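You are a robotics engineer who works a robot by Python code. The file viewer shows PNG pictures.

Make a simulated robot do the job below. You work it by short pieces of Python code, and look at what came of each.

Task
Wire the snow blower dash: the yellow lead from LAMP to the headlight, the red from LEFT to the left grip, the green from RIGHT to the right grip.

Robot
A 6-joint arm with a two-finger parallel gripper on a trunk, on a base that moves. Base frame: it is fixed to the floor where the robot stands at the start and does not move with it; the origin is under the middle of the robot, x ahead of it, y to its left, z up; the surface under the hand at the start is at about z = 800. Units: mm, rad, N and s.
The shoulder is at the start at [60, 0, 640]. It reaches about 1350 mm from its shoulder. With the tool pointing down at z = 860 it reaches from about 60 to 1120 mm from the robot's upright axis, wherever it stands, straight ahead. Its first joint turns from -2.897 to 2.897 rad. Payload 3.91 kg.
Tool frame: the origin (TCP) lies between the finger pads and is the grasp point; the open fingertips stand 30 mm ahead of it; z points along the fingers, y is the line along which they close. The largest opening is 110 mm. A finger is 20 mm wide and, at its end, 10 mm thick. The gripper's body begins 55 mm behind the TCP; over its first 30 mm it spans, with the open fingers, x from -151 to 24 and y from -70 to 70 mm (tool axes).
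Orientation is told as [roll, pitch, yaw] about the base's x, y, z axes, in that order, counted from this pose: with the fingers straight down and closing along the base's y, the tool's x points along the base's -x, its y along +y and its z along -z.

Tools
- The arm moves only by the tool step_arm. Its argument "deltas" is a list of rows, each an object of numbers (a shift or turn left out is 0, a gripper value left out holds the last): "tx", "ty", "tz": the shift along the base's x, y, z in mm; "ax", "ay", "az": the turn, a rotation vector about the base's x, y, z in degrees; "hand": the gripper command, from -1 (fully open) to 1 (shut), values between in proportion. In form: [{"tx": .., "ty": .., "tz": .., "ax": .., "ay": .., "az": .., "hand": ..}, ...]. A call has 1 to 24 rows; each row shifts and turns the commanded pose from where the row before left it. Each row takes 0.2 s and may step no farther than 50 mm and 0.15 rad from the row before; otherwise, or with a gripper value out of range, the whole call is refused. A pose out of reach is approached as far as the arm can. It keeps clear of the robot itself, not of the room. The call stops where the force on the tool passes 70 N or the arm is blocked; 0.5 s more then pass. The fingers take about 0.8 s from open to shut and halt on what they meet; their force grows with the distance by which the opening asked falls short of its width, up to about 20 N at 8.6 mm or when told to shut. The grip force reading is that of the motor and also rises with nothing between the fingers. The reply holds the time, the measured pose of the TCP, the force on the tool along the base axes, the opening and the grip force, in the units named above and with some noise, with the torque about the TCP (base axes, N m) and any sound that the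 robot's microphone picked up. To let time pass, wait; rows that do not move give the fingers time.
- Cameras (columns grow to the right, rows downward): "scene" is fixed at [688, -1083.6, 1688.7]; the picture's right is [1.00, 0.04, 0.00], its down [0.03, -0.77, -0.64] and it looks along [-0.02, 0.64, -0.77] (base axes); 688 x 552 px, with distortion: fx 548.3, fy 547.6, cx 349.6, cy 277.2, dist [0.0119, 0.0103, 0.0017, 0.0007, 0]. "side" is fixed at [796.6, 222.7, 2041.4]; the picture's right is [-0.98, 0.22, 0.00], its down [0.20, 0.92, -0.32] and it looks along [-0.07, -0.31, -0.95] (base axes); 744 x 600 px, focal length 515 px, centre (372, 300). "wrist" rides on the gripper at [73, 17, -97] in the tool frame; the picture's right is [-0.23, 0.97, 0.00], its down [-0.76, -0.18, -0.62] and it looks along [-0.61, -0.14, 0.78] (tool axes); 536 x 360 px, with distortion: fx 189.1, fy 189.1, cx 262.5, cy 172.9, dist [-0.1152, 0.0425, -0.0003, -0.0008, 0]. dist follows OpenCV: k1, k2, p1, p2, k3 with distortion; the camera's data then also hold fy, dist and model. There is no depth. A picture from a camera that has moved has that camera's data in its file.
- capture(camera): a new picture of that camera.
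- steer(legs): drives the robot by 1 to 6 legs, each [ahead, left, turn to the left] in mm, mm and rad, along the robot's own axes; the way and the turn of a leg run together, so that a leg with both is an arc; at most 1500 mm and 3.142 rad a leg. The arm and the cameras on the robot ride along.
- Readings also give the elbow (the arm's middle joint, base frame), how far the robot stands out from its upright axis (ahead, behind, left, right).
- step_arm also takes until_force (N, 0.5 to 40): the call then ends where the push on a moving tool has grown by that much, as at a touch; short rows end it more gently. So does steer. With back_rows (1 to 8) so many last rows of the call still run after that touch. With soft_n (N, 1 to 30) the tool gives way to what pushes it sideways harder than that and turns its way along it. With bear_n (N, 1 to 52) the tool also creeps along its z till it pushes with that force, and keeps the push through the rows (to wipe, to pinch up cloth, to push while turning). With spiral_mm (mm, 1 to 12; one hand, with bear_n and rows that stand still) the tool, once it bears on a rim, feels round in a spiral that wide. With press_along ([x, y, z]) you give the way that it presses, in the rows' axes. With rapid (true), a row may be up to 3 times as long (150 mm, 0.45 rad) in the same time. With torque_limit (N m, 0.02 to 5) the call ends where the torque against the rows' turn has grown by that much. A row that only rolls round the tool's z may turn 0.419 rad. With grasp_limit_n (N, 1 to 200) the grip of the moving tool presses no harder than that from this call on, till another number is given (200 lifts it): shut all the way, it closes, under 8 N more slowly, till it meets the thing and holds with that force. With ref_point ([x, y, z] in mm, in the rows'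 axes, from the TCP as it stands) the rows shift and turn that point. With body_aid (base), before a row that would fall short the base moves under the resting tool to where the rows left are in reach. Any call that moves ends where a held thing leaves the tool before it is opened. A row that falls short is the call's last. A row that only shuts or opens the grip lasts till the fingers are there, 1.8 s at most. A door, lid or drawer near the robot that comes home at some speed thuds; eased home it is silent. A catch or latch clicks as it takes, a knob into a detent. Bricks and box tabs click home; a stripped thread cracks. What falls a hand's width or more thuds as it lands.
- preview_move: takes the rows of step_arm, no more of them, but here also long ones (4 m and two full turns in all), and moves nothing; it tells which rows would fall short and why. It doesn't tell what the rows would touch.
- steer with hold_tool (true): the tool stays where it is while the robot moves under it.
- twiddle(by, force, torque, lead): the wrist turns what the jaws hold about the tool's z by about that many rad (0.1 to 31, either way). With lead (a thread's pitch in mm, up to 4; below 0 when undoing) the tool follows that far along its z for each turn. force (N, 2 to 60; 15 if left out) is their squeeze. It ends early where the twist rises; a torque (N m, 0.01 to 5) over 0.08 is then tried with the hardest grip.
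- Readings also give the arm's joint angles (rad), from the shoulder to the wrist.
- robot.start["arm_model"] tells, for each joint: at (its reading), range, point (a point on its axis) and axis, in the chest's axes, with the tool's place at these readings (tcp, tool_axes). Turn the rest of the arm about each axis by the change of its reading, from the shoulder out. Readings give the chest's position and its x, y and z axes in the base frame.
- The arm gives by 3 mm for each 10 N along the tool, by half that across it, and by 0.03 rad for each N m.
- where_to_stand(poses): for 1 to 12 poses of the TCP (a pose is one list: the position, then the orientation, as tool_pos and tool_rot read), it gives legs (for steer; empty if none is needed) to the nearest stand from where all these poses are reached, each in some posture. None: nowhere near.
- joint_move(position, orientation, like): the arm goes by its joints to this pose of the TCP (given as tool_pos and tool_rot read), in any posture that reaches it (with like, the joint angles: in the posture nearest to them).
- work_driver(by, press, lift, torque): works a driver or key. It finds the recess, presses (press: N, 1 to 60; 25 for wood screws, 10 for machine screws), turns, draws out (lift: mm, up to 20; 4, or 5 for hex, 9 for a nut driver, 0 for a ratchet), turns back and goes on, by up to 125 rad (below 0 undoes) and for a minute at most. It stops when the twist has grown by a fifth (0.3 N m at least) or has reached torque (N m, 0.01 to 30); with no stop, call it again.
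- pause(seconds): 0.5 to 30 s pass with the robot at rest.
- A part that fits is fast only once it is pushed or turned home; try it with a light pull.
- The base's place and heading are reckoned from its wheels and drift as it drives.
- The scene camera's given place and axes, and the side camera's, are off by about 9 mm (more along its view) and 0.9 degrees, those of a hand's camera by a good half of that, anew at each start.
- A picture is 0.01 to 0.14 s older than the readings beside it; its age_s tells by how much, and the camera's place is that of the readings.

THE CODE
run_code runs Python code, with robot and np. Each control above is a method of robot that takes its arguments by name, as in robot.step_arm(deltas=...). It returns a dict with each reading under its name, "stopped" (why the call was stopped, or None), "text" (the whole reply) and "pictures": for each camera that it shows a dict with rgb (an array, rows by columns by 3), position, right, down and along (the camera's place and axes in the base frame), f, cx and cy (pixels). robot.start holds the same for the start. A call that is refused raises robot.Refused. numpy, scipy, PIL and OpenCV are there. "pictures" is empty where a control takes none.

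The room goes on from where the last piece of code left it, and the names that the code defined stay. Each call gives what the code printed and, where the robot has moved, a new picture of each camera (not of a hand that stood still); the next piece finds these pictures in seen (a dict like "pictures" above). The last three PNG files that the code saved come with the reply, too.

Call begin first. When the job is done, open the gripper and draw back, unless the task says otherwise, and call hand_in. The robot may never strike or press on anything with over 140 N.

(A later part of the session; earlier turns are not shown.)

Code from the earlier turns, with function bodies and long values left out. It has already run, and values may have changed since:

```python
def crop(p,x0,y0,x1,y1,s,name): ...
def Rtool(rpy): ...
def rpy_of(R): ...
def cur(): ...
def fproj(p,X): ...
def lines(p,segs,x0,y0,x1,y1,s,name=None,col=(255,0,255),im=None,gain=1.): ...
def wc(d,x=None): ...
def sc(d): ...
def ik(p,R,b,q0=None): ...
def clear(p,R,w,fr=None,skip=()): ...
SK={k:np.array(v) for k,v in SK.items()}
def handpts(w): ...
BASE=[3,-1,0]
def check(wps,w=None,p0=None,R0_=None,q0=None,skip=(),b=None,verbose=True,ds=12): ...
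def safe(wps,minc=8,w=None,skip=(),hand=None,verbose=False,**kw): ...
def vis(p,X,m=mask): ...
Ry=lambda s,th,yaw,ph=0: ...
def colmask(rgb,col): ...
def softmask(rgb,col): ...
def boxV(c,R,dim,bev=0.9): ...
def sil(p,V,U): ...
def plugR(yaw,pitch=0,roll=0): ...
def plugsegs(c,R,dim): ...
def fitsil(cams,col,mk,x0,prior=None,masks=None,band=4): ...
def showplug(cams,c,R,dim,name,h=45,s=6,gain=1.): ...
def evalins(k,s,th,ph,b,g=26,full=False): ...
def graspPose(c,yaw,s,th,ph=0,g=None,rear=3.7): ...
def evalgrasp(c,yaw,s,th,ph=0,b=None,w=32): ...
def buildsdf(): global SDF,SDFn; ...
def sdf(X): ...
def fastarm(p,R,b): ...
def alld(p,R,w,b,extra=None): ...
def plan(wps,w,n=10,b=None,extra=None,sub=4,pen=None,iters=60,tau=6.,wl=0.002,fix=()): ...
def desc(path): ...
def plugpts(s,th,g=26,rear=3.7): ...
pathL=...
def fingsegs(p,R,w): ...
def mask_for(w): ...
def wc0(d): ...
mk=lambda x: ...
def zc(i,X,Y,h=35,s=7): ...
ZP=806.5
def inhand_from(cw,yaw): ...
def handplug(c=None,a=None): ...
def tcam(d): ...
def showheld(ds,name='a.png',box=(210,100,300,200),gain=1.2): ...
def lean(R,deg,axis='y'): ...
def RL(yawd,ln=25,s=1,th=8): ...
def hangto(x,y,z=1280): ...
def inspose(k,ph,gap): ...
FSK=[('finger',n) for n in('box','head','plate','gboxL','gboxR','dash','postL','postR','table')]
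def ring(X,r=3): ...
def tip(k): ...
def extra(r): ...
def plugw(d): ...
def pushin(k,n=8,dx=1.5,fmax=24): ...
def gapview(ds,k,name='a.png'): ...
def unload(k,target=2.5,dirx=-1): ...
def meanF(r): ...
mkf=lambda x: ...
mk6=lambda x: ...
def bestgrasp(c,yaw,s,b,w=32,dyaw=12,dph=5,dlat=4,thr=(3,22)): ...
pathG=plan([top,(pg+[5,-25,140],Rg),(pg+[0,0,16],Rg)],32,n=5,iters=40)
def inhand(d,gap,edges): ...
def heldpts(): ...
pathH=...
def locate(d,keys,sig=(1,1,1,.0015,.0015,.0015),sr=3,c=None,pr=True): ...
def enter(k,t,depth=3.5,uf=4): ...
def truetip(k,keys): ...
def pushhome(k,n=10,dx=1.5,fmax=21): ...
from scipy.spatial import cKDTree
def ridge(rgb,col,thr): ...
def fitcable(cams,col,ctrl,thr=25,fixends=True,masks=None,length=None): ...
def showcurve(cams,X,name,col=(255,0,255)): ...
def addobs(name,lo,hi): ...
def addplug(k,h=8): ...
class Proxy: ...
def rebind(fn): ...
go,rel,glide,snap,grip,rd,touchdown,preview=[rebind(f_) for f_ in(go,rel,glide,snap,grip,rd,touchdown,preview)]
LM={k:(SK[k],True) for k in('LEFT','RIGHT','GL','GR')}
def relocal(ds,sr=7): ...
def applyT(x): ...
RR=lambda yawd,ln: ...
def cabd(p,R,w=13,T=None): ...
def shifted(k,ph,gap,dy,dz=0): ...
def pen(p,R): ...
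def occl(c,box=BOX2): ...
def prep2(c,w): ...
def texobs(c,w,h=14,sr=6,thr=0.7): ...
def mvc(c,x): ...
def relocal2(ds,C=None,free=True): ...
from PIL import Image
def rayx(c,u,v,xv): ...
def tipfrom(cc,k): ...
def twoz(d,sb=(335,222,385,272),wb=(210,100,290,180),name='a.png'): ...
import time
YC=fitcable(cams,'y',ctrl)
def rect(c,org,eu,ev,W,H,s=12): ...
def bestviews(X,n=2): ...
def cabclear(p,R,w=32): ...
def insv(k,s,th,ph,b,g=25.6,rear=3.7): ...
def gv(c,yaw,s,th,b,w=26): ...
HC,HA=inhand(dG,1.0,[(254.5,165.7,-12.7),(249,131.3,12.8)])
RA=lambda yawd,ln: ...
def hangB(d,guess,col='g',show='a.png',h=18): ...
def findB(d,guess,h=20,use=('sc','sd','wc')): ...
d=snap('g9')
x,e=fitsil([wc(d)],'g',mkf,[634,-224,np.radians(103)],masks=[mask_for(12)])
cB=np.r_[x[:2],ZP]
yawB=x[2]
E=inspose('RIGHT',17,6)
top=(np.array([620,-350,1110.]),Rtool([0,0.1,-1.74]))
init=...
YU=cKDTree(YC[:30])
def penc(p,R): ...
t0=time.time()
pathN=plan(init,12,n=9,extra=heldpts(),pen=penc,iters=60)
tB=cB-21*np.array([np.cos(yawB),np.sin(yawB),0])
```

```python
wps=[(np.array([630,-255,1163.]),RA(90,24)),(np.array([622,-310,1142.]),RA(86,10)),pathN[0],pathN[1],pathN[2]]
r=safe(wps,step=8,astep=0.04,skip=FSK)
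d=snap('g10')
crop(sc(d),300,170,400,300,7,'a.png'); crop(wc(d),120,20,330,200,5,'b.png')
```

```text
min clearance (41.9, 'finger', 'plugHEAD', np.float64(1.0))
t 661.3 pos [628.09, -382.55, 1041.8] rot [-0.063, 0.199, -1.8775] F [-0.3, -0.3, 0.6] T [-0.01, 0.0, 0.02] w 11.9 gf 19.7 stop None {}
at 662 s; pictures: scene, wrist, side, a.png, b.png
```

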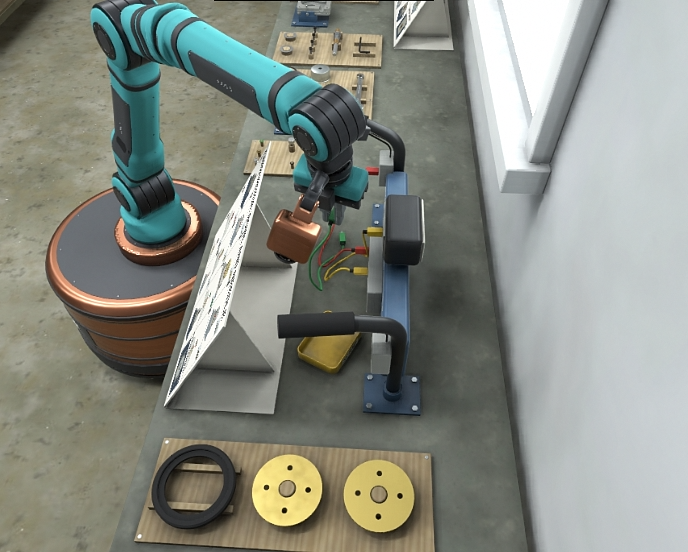

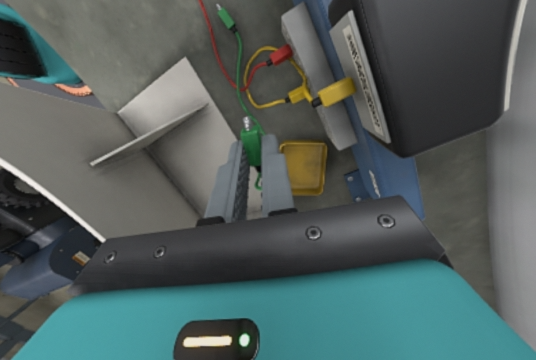

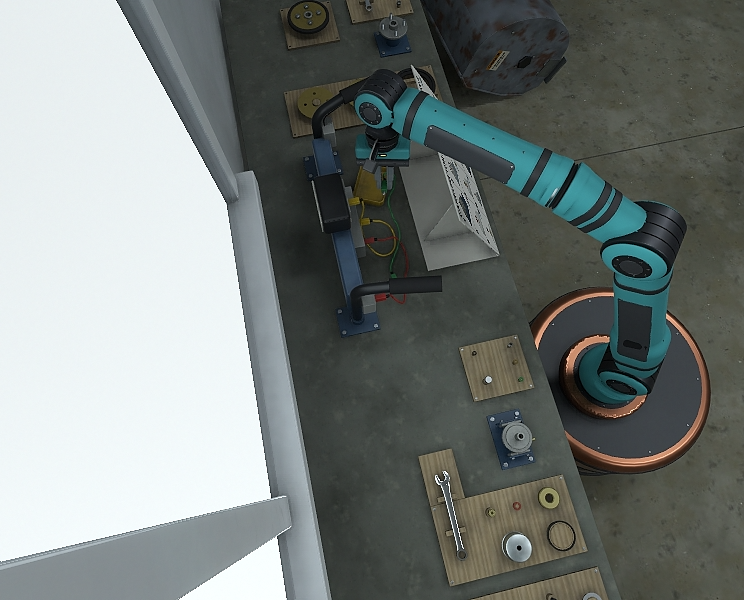

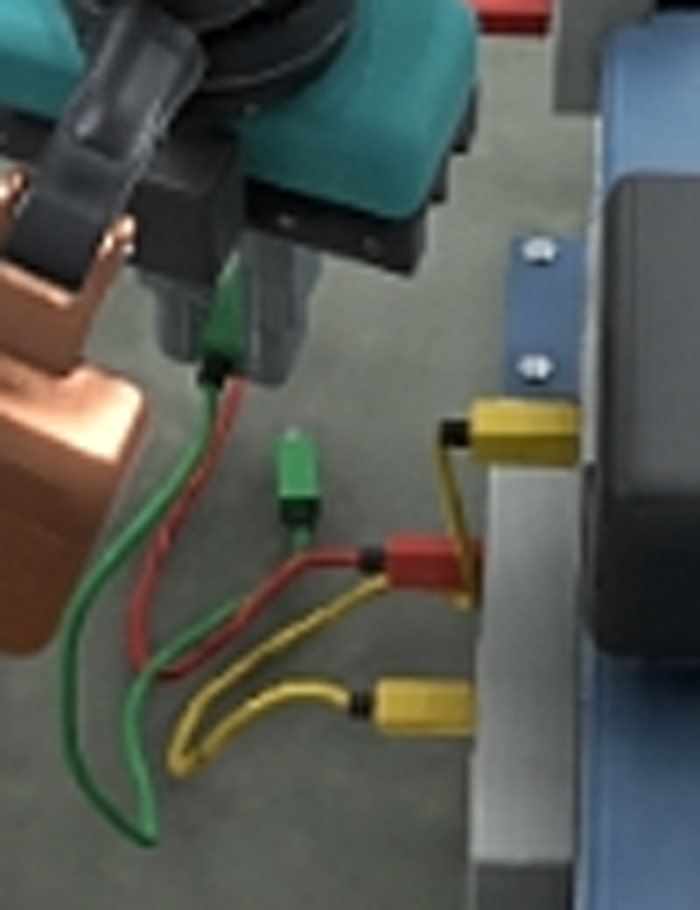

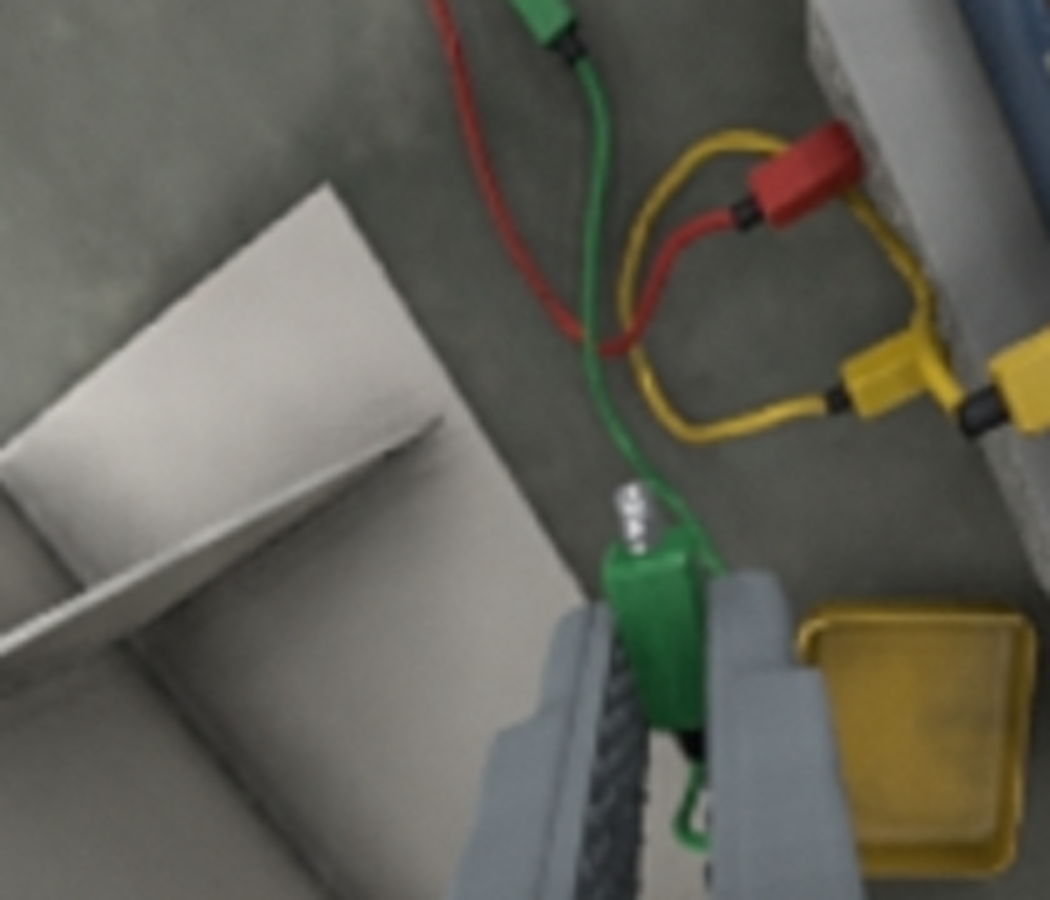

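```python
o=relocal2([d],free=True)
r=safe(pathN[3:6],step=6,astep=0.03,skip=FSK)
d1=snap('g11')
o=relocal2([d,d1],free=True)
crop(sc(d1),290,220,400,380,6,'a.png'); Image.fromarray(d1['wrist']['rgb']).resize((1072,720),Image.BICUBIC).save('b.png')
```

```text
n [14] shift [-0.591 -0.836 -3.671] med px 0.28198494028826815
[[-0.008 -0.012  0.529  0.12   0.14  -0.061]]
min clearance (24.1, 'copper', 'gripR', np.float64(0.75))
t 667.2 pos [642.83, -435.78, 949.7] rot [-0.21, 0.4, -2.2675] F [0.4, -0.3, 0.6] T [0.0, -0.03, 0.02] w 11.9 gf 19.9 stop None {}
n [14, 7] shift [-0.371 -0.589 -3.933] med px 0.27710012233481507
[[-0.143 -0.148  0.488 -0.105  0.361  0.081]
 [ 0.137  0.139  0.189  0.319 -0.116 -0.224]]
at 668 s; pictures: scene, wrist, side, a.png, b.png
```

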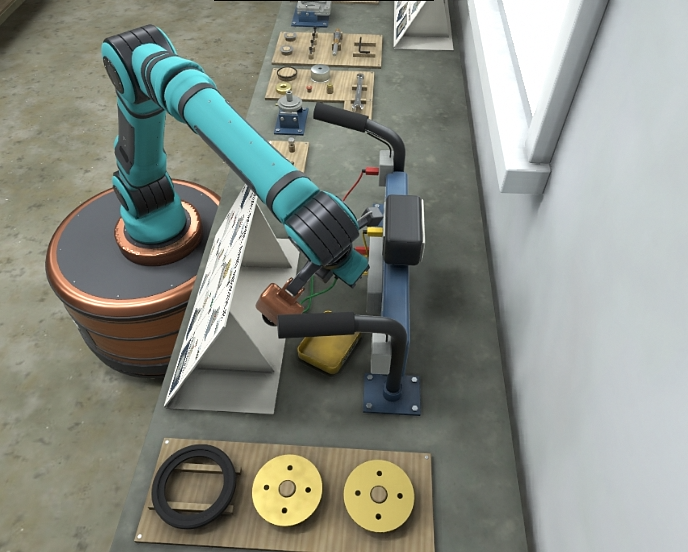

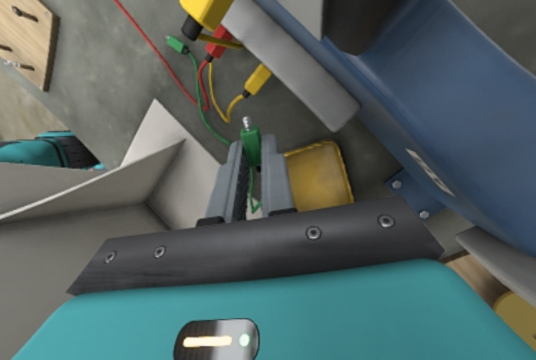

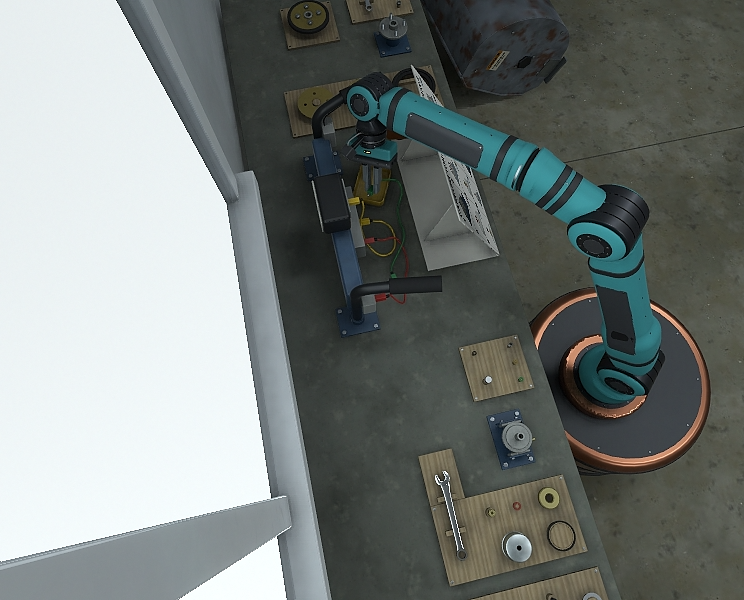

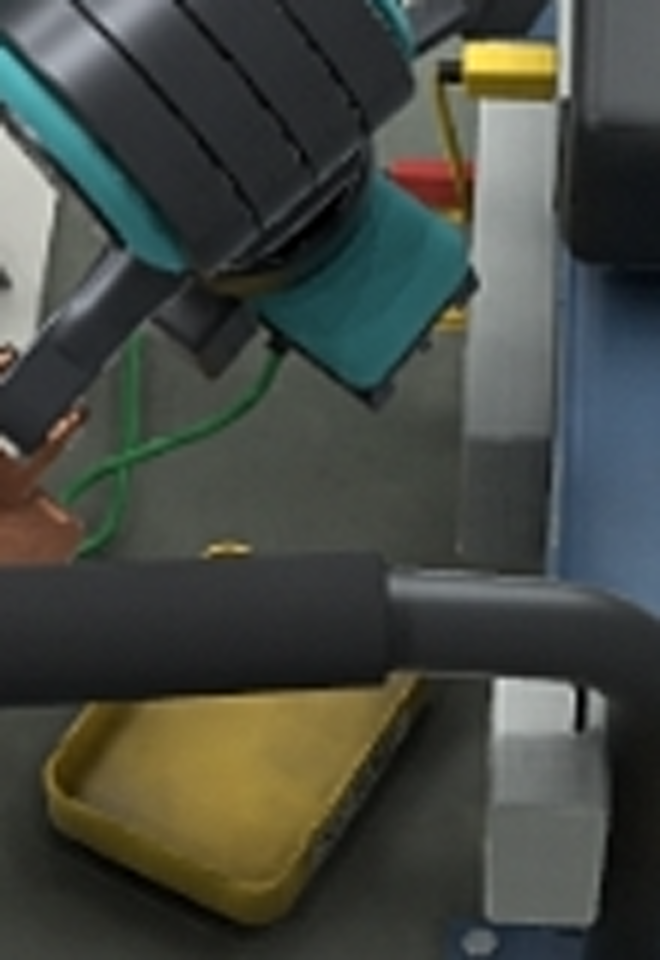

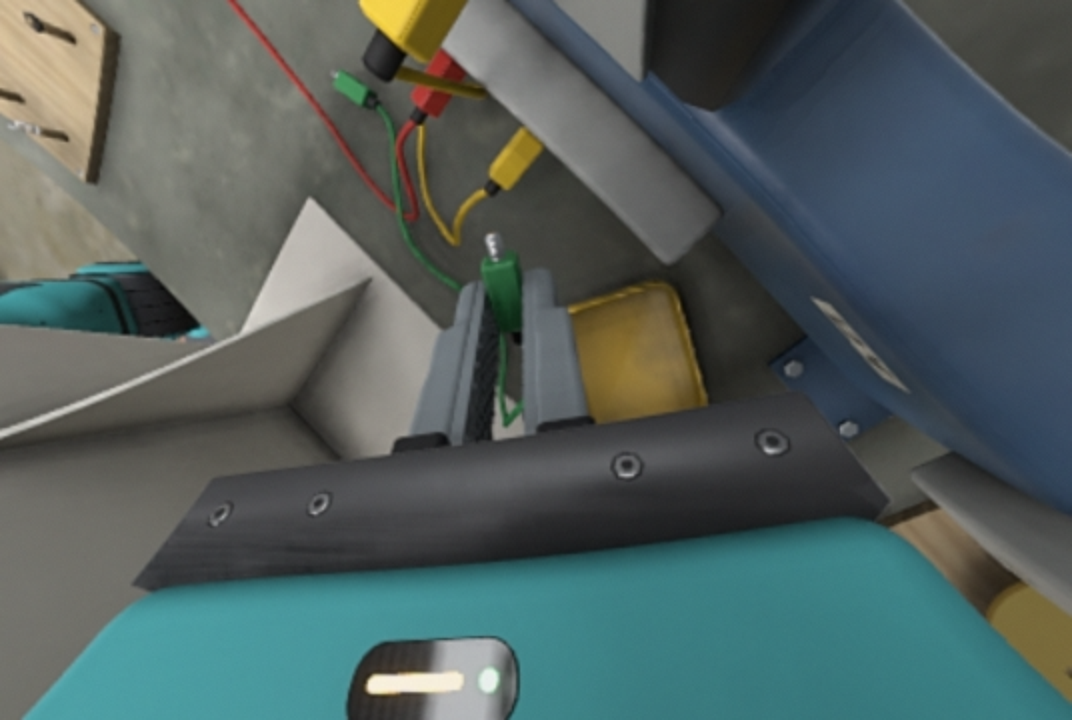

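```python
r=safe(pathN[6:9],step=5,astep=0.03,skip=FSK)
d2=snap('g12')
r=glide(*pathN[9],step=4,astep=0.025)
d3=snap('g13'); print(tip('RIGHT'))
o=relocal2([d2,d3],free=False); print(tipfrom(o[1][1],'RIGHT'))
Image.fromarray(d3['wrist']['rgb']).resize((1072,720),Image.BICUBIC).save('b.png')
```

```text
min clearance (19.2, 'copper', 'poster', np.float64(0.8))
t 673.7 pos [647.67, -455.12, 896.6] rot [-0.262, 0.025, -2.8015] F [0.4, 0.3, -0.1] T [0.01, 0.03, -0.04] w 11.9 gf 20.0 stop None {}
t 678.0 pos [654.24, -435.28, 892.9] rot [-0.302, 0.068, 3.1165] F [0.5, 0.3, 0.5] T [-0.03, -0.01, -0.02] w 12.0 gf 20.4 stop None {}
[-7.5   0.35 -0.16]
numpy/_core/fromnumeric.py:3860: RuntimeWarning: Mean of empty slice.
  return _methods._mean(a, axis=axis, dtype=dtype,
numpy/_core/_methods.py:144: RuntimeWarning: invalid value encountered in scalar divide
  ret = ret.dtype.type(ret / rcount)
n [0, 0] shift [0. 0. 0.] med px nan
[[0. 0. 0. 0. 0. 0.]
 [0. 0. 0. 0. 0. 0.]]
[-8.1   0.71 -0.05]
at 679 s; pictures: scene, wrist, side, b.png
```

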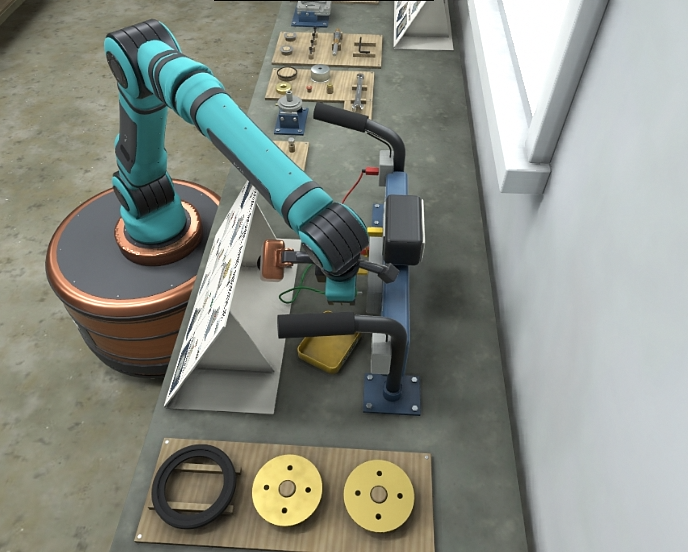

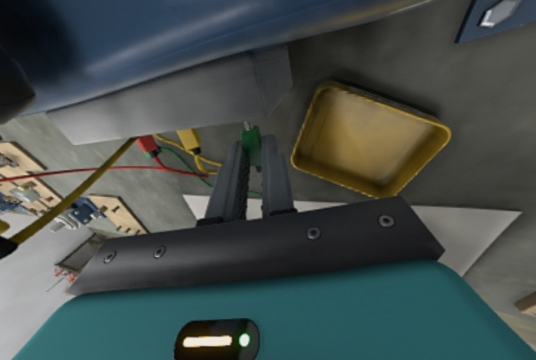

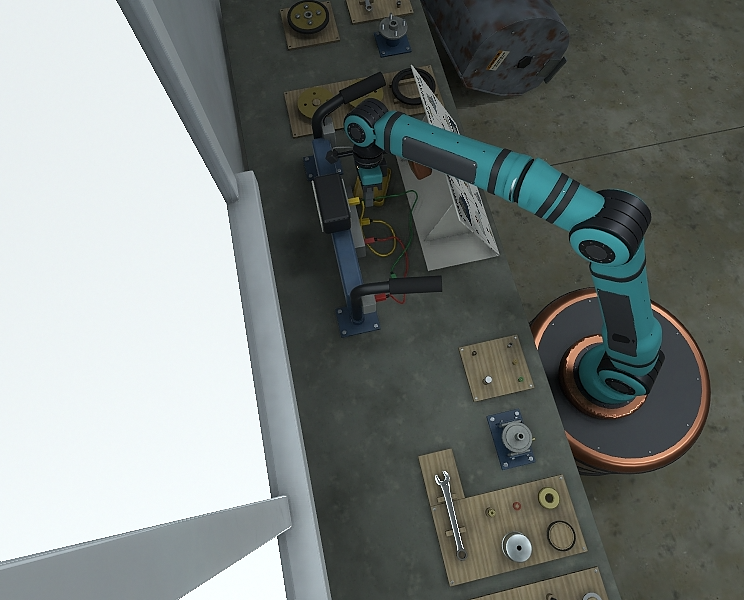

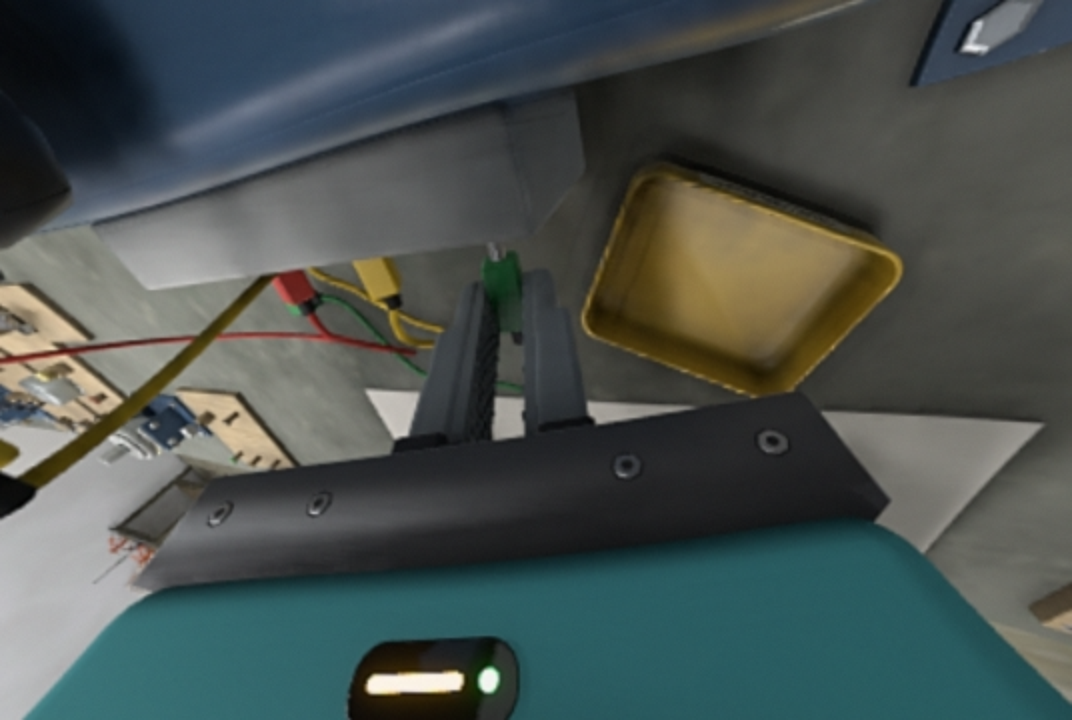

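```python
print(LM if isinstance(LM,dict) and len(LM)<40 else type(LM))
c=wc(d3)
segs=[]
for k in('LAMP','LEFT'):
    S=SK[k]; segs+=[(S-[34.5,0,0],S),(S-[34.5,3.5,0],S-[34.5,-3.5,0]),(S-[34.5,0,3.5],S-[34.5,0,-3.5])]
lines(c,segs,130,120,215,170,14,'a.png',gain=1.6)
print([fproj(c,SK[k]-[34.5,0,0]) for k in('LAMP','LEFT')])
```

```text
{'LEFT': (array([ 693.266, -318.059,  869.526]), True), 'RIGHT': (array([ 692.631, -428.165,  869.177]), True), 'GL': (array([ 705.982, -145.423,  933.273]), True), 'GR': (array([ 703.611, -601.676,  931.686]), True), 'Lf+': (array([ 707.807, -117.339,  809.202]), False), 'Lf-': (array([ 707.559, -172.729,  808.374]), False), 'Rf+': (array([ 703.406, -572.165,  807.782]), False), 'Rf-': (array([ 704.176, -628.952,  807.806]), False)}
[array([196.883, 152.533]), array([153.7  , 155.788])]
at 679 s; pictures: a.png
```

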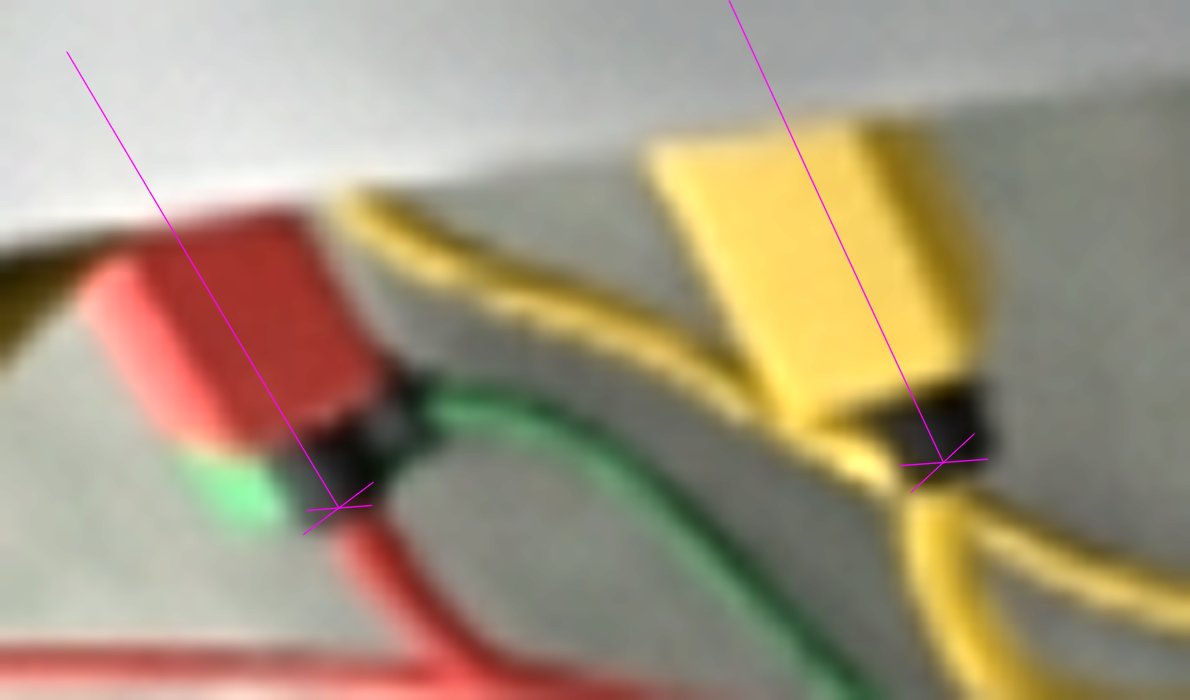

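```python
r=enter('RIGHT',np.array([-7.8,0.3,0.1]),depth=3.0,uf=4)
```

```text
tip [ 3.09 -0.3   0.5 ] F [-2.3, -0.1, -0.8] T [0.0, 0.05, -0.02] w 11.9
  >> ['mean force: [-1.9, -0.02, 0.76]']
at 682 s; pictures: scene, wrist, side
```

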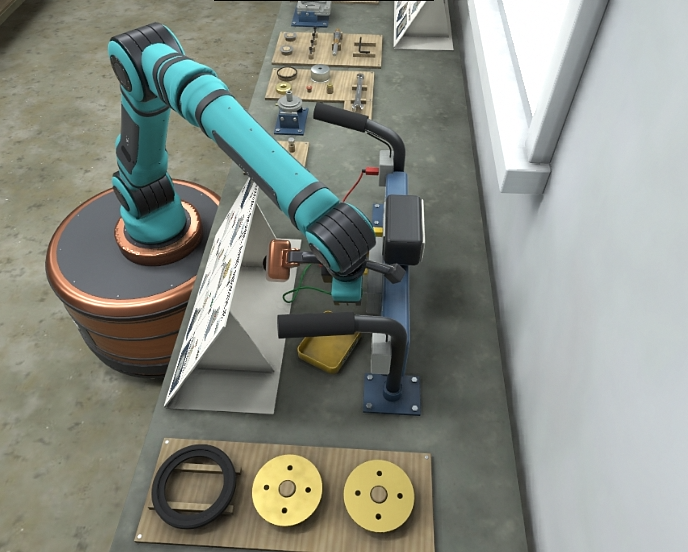

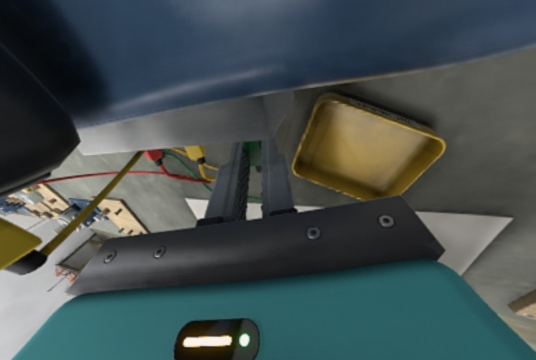

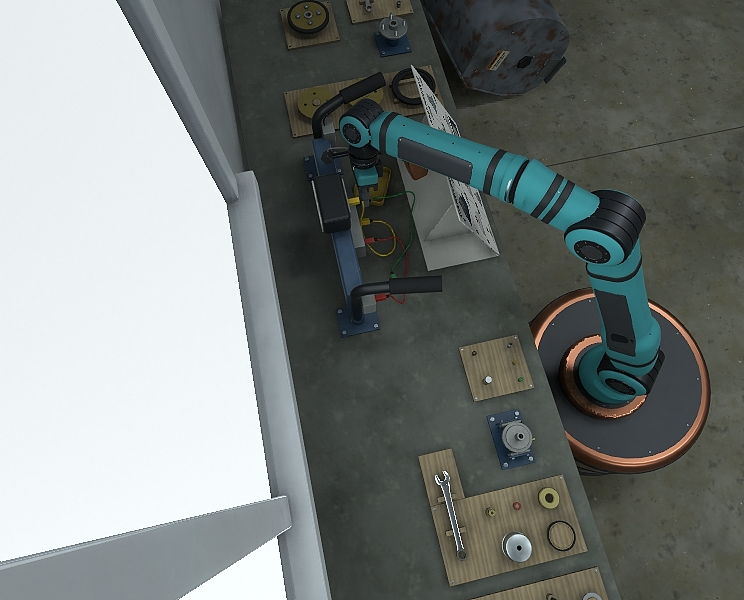

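```python
s_=pushhome('RIGHT',n=11,dx=1.4,fmax=20)
```

```text
F [-3.99 -0.47  1.79] tip [3.2 1.2 0.7] w 11.9 [] 
F [-5.72 -0.04  2.78] tip [4.19 0.1  1.6 ] w 11.9 [] 
F [-6.07 -0.27  2.35] tip [5.45 1.08 1.04] w 11.9 [] 
F [-8.96  0.91  0.19] tip [6.23 1.8  1.23] w 11.9 [] 
F [-10.03   0.54   0.17] tip [6.58 1.82 1.17] w 11.9 [] 
F [-9.33  0.28  0.1 ] tip [9.43 0.52 1.12] w 11.9 [] 
F [-9.14  0.82 -0.31] tip [9.18 0.34 0.16] w 11.9 ['heard: snap'] 
F [-11.07   1.18   1.47] tip [10.58  0.33  1.66] w 11.9 [] 
F [-17.68   2.6   -0.62] tip [10.7   0.33  1.67] w 11.9 []
at 692 s; pictures: scene, wrist, side
```

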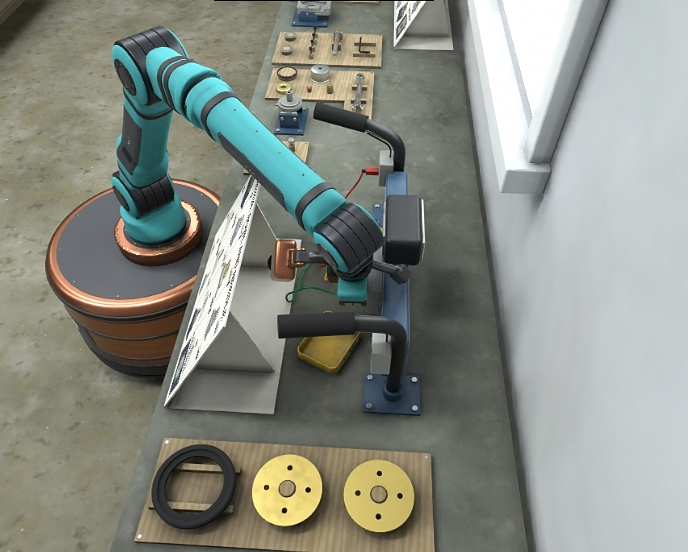

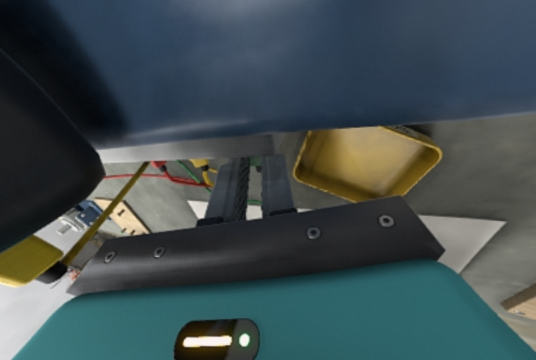

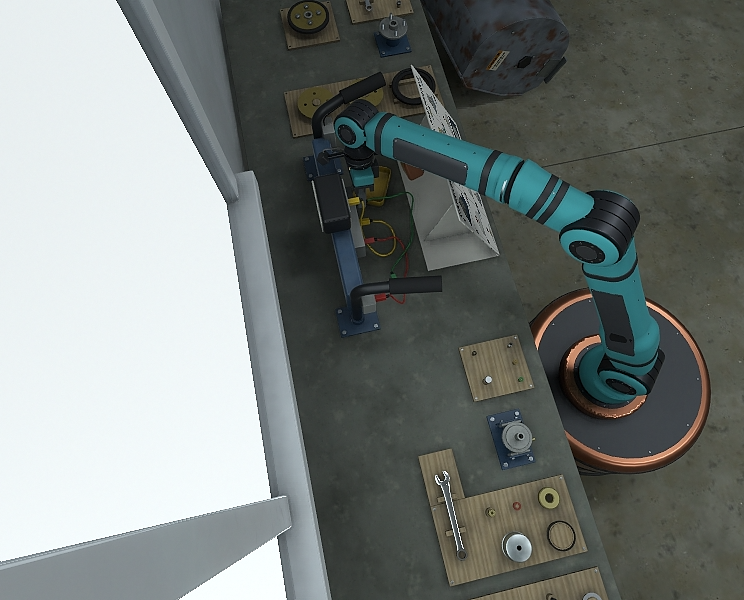

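```python
unload('RIGHT',3)
rel(dx=0.8,n=2,still=3); print(tip('RIGHT'))
p,R=cur()
w1=(p-R[:,2]*22+[-6,0,0],R)
print(check([w1],w=22,skip=FSK))
```

```text
>> ['mean force: [-9.02, 0.39, 1.5]']
dx -3 tip [10.66  0.27  1.65]
  >> ['mean force: [3.0, -0.77, 0.15]']
dx -2.19 tip [10.62  0.38  1.62]
t 695.5 pos [672.24, -435.13, 895.0] rot [-0.302, 0.07, 3.1135] F [1.3, -0.3, -1.0] T [0.02, 0.0, 0.01] w 11.9 gf 19.9 stop None {}
[10.67  0.3   1.8 ]
leg 0 [ 665. -442.  916.] (17.5, 'body', 'plugHEAD', np.float64(0.5)) q [0.8  0.48 0.   1.23 0.26 1.59 2.36]
(17.5, 'body', 'plugHEAD', np.float64(0.5))
at 696 s; pictures: scene, wrist, side
```

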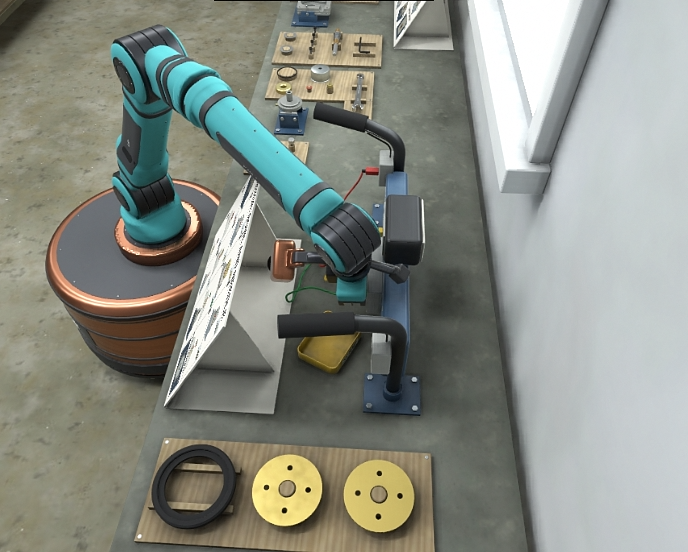

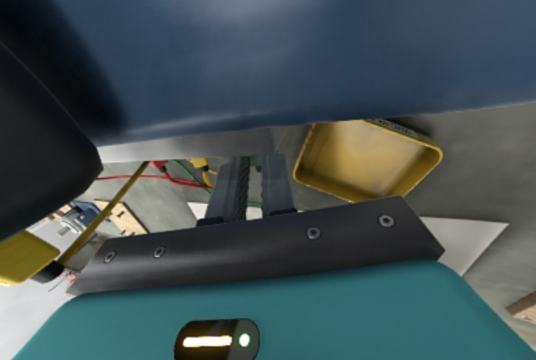

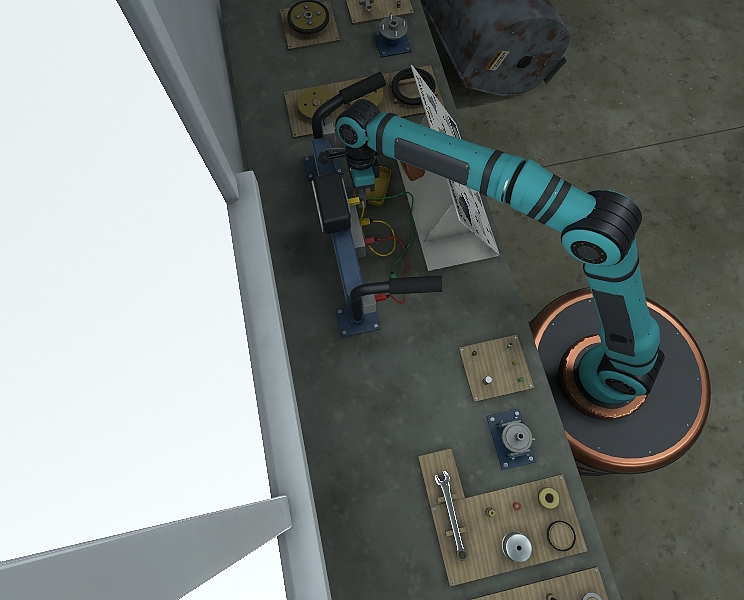

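```python
grip(23)
p,R=cur()
glide(p-R[:,2]*23+[-6,0,0],R)
addplug('RIGHT')
p,R=cur()
init=[(p,R),(np.array([655,-462,922.]),Rtool([-0.28,0.15,-2.8]))]+[pathN[i] for i in (6,5,4,3,2,1,0)]
pathO=plan(init,23,n=9,pen=penc,iters=40)
print(check(pathO[1:],skip=FSK))
print([round(min((w[0]+w[1]@[a,b,30])[2] for a in(-10,10) for b in(-22,22))) for w in pathO])
```

```text
t 696.9 pos [672.24, -434.83, 895.3] rot [-0.293, 0.069, 3.1155] F [0.0, 0.5, -0.3] T [0.01, -0.03, 0.01] w 22.8 gf 0.0 stop None {}
t 698.9 pos [665.19, -441.57, 917.1] rot [-0.293, 0.069, 3.1155] F [-0.8, 0.4, 0.4] T [0.01, -0.06, -0.02] w 22.8 gf 0.0 stop None {}
leg 0 [ 660. -454.  916.] (11.8, 'finger', 'plugRIGHT', np.float64(0.17)) q [0.82 0.54 0.   1.16 0.29 1.72 2.03]
leg 1 [ 649. -457.  923.] (16.4, 'finger', 'plugRIGHT', np.float64(0.2)) q [0.84 0.52 0.   1.18 0.32 1.71 1.73]
leg 2 [ 644. -449.  937.] (23.6, 'finger', 'plugRIGHT', np.float64(0.25)) q [0.85 0.5  0.   1.18 0.37 1.74 1.55]
leg 3 [ 637. -430.  951.] (31.1, 'copper', 'poster', np.float64(0.33)) q [0.83 0.47 0.   1.21 0.36 1.75 1.41]
leg 4 [ 630. -408.  971.] (27.2, 'body', 'head', np.float64(1.0)) q [0.81 0.43 0.   1.23 0.32 1.75 1.3 ]
leg 5 [ 628. -392. 1006.] (25.5, 'copper', 'gripR', np.float64(0.25)) q [0.77 0.4  0.   1.21 0.22 1.77 1.21]
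leg 6 [ 625. -380. 1041.] (28.1, 'finger', 'plugHEAD', np.float64(0.25)) q [0.75 0.36 0.   1.18 0.16 1.77 1.15]
leg 7 [ 623. -365. 1076.] (43.5, 'copper', 'poster', np.float64(0.25)) q [0.73 0.33 0.   1.17 0.12 1.76 1.11]
leg 8 [ 620. -350. 1110.] (69.0, 'copper', 'poster', np.float64(0.25)) q [0.7  0.29 0.   1.14 0.09 1.76 1.07]
(11.8, 'finger', 'plugRIGHT', np.float64(0.17))
[881, 879, 886, 901, 915, 937, 972, 1008, 1044, 1079]
at 699 s; pictures: scene, wrist, side
```

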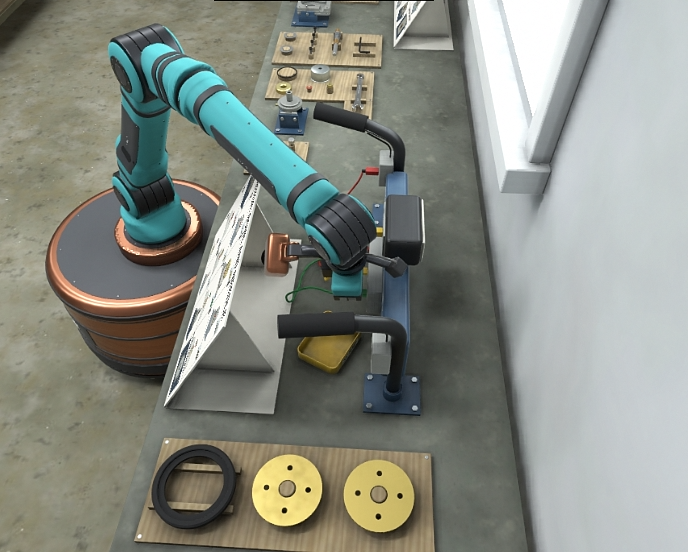

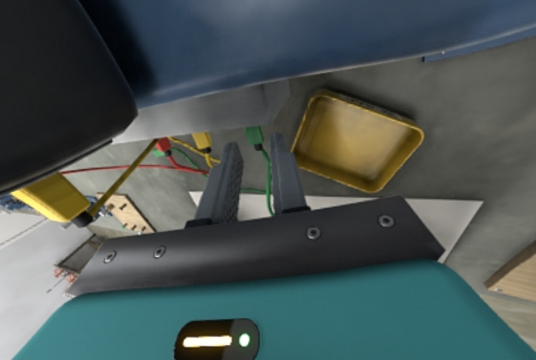

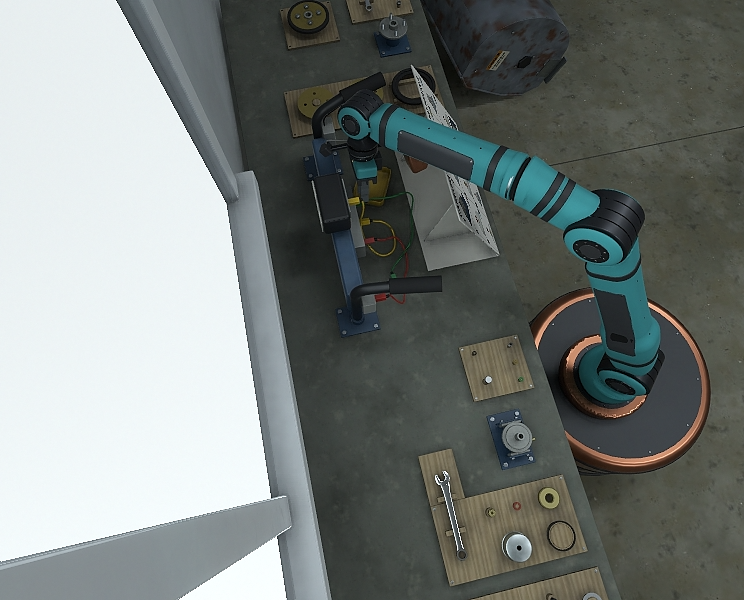

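```python
glide(*pathO[1],step=4,astep=0.03)
r=safe(pathO[2:]+[(np.array([615,-300,1140.]),Rtool([0,0.0,-1.6]))],step=8,astep=0.04,skip=FSK)
d=snap('g14')
x,e=fitsil([wc(d),sc(d)],'g',mkf,[cB[0],cB[1],yawB],masks=[mask_for(23),None]); print(x[:2],np.degrees(x[2]),e)
crop(sc(d),275,155,405,335,5,'a.png'); crop(wc(d),140,20,380,220,4,'b.png')
```

```text
t 702.0 pos [659.98, -453.83, 915.1] rot [-0.378, 0.144, -2.8565] F [-0.9, 0.0, 0.0] T [0.0, 0.01, 0.02] w 22.8 gf 0.0 stop None {}
min clearance (16.1, 'finger', 'plugRIGHT', np.float64(0.2))
t 716.3 pos [616.38, -300.95, 1141.7] rot [-0.002, 0.0, -1.5995] F [-0.5, -0.5, 0.0] T [0.01, 0.02, 0.0] w 22.8 gf 0.1 stop None {}
[ 633.277 -225.317] 97.40496999911063 0.15408242737683708
at 717 s; pictures: scene, wrist, side, a.png, b.png
```

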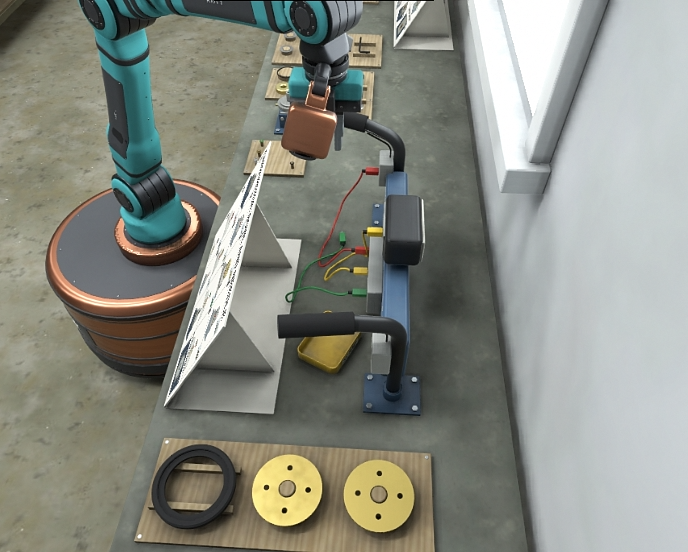

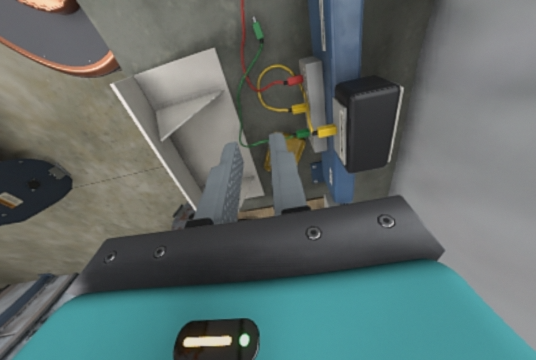

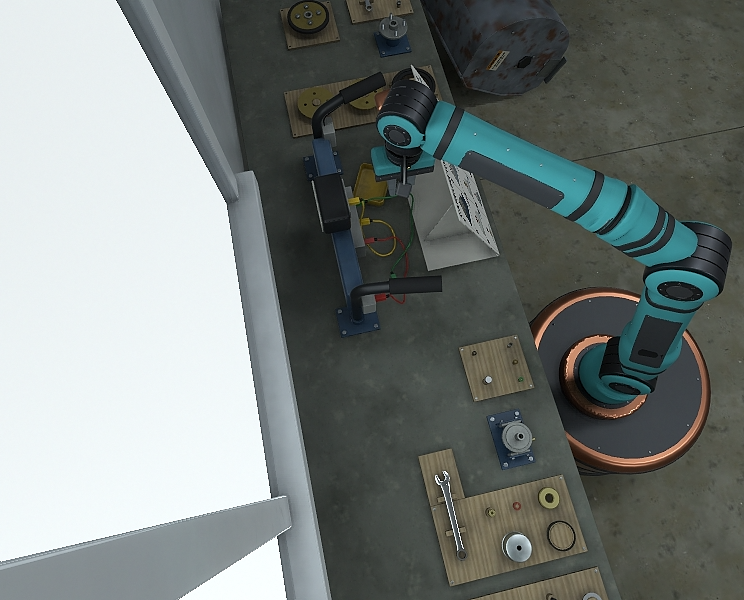

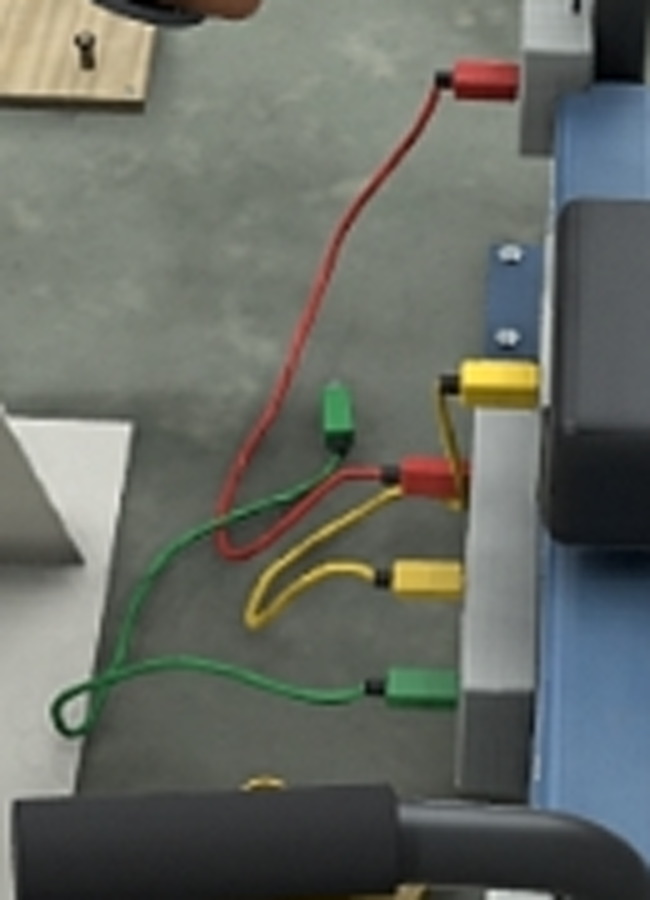

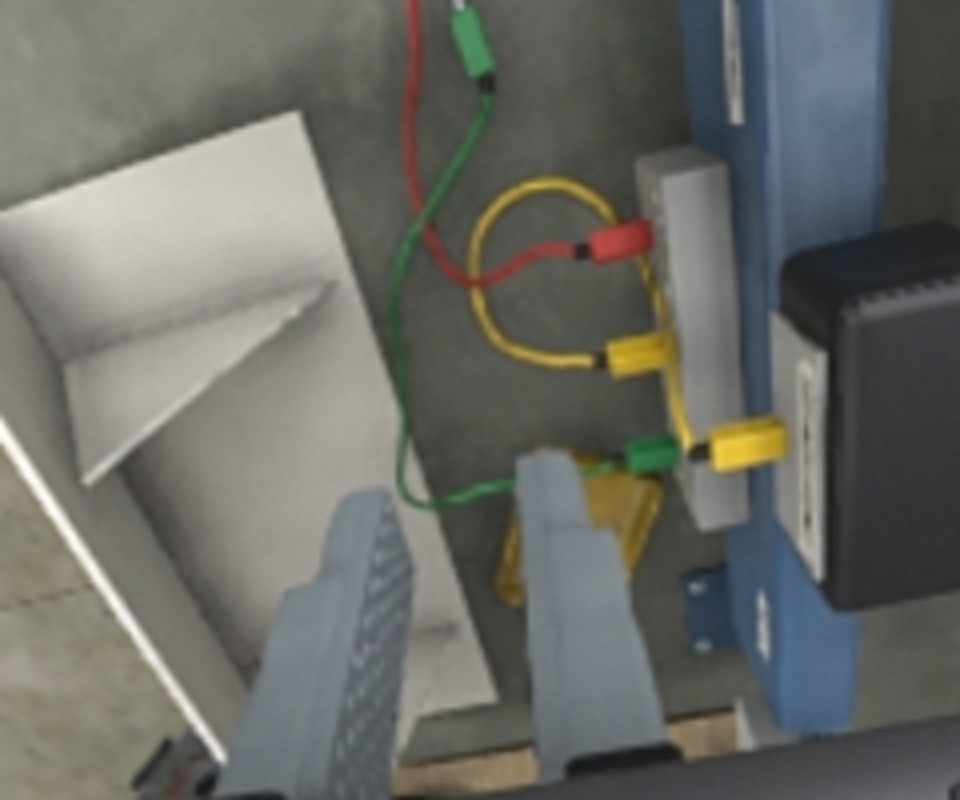

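```python
cB=np.array([633.3,-226,ZP]); yawB=np.radians(97)
for by in (104.5,150,190,230):
    b=[BASE[0],by,0.0185]
    for thr in((4,5),(6.5,7.5),(9,10)):
        r_=bestgrasp(cB,yawB,-1,b,w=26,dyaw=10,dph=3,dlat=2,thr=thr)
        print(by,r_[0],r_[1],r_[2])
for w in pathG: print(w[0].round(0),rpy_of(w[1]).round(2))
print()
for w in pathH: print(w[0].round(0),rpy_of(w[1]).round(2))
```

```text
104.5 [6.1 4.1 1.2 0.4] [(19.2, 'arm', 'poster'), (19.3, 'body', 'dash'), (19.9, 'copper', 'plugGL')] [ 0.54  0.23  0.    1.74  0.04  1.23 -2.34]
104.5 [ 7.   6.5  1.5 -0.2] [(15.2, 'arm', 'poster'), (16.5, 'body', 'dash'), (17.1, 'copper', 'plugGL')] [ 0.55  0.24  0.    1.73  0.06  1.27 -2.37]
104.5 [8.5 9.  2.3 0.6] [(13.2, 'arm', 'poster'), (13.6, 'body', 'dash'), (15.4, 'copper', 'plugGL')] [ 0.56  0.26  0.    1.71  0.08  1.32 -2.4 ]
150 [ 6.2  4.  -0.   0.8] [(20.7, 'arm', 'poster'), (22.2, 'body', 'dash'), (22.5, 'copper', 'plugGL')] [ 0.6   0.26  0.    1.7   0.05  1.23 -2.4 ]
150 [7.  6.5 0.4 0.1] [(18.2, 'arm', 'poster'), (19.1, 'body', 'dash'), (19.3, 'copper', 'plugGL')] [ 0.61  0.28  0.    1.68  0.07  1.28 -2.43]
150 [7.6 9.  1.2 0.3] [(15.1, 'arm', 'poster'), (16.0, 'body', 'dash'), (16.1, 'copper', 'plugGL')] [ 0.61  0.29  0.    1.66  0.09  1.32 -2.45]
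190 [ 6.4  4.  -0.9  0.8] [(22.7, 'arm', 'poster'), (24.0, 'body', 'dash'), (24.6, 'copper', 'plugGL')] [ 0.65  0.29  0.    1.65  0.06  1.24 -2.46]
190 [7.2 6.5 0.  1.3] [(20.8, 'arm', 'poster'), (20.9, 'body', 'dash'), (21.5, 'copper', 'plugGL')] [ 0.66  0.31  0.    1.63  0.07  1.29 -2.48]
190 [7.7 9.  0.2 1.1] [(16.8, 'arm', 'poster'), (18.6, 'body', 'dash'), (19.4, 'copper', 'plugGL')] [ 0.66  0.33  0.    1.61  0.1   1.33 -2.5 ]
230 [ 6.3  4.9 -2.  -0.2] [(22.9, 'arm', 'poster'), (23.4, 'arm', 'gripL'), (24.2, 'body', 'dash')] [ 0.7   0.34  0.    1.6   0.08  1.26 -2.51]
230 [ 7.   6.5 -0.7  1.4] [(22.4, 'arm', 'poster'), (22.6, 'body', 'dash'), (22.6, 'copper', 'plugGL')] [ 0.7   0.35  0.    1.58  0.08  1.3  -2.52]
230 [ 7.5  9.  -0.2  1.9] [(19.6, 'arm', 'poster'), (20.3, 'body', 'dash'), (20.8, 'copper', 'plugGL')] [ 0.71  0.36  0.    1.56  0.1   1.35 -2.54]
[ 615. -255. 1110.] [ 0.   -0.21  2.06]
[ 614. -263. 1058.] [-0.02 -0.31  2.09]
[ 615. -273.  997.] [-0.01 -0.38  2.1 ]
[ 618. -281.  934.] [-0.02 -0.34  2.15]
[ 619. -260.  880.] [-0.01 -0.2   2.27]
[ 625. -192.  849.] [ 0.03 -0.26  2.05]

[ 627. -190.  848.] [ 0.03 -0.26  2.06]
[ 621. -243.  865.] [ 0.09 -0.02  1.92]
[ 618. -300.  886.] [ 0.04 -0.05  1.74]
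[ 616. -322.  910.] [-0.02 -0.13  1.5 ]
[ 617. -330.  935.] [-0.04 -0.16  1.23]
[ 629. -337.  961.] [-0.05 -0.19  0.96]
[ 647. -347.  984.] [-0.02 -0.18  0.65]
[ 653. -359.  997.] [-0.01 -0.19  0.33]
[ 669. -373. 1007.] [ 0.   -0.27 -0.01]
at 717 s; pictures: none, as the robot has not moved
```

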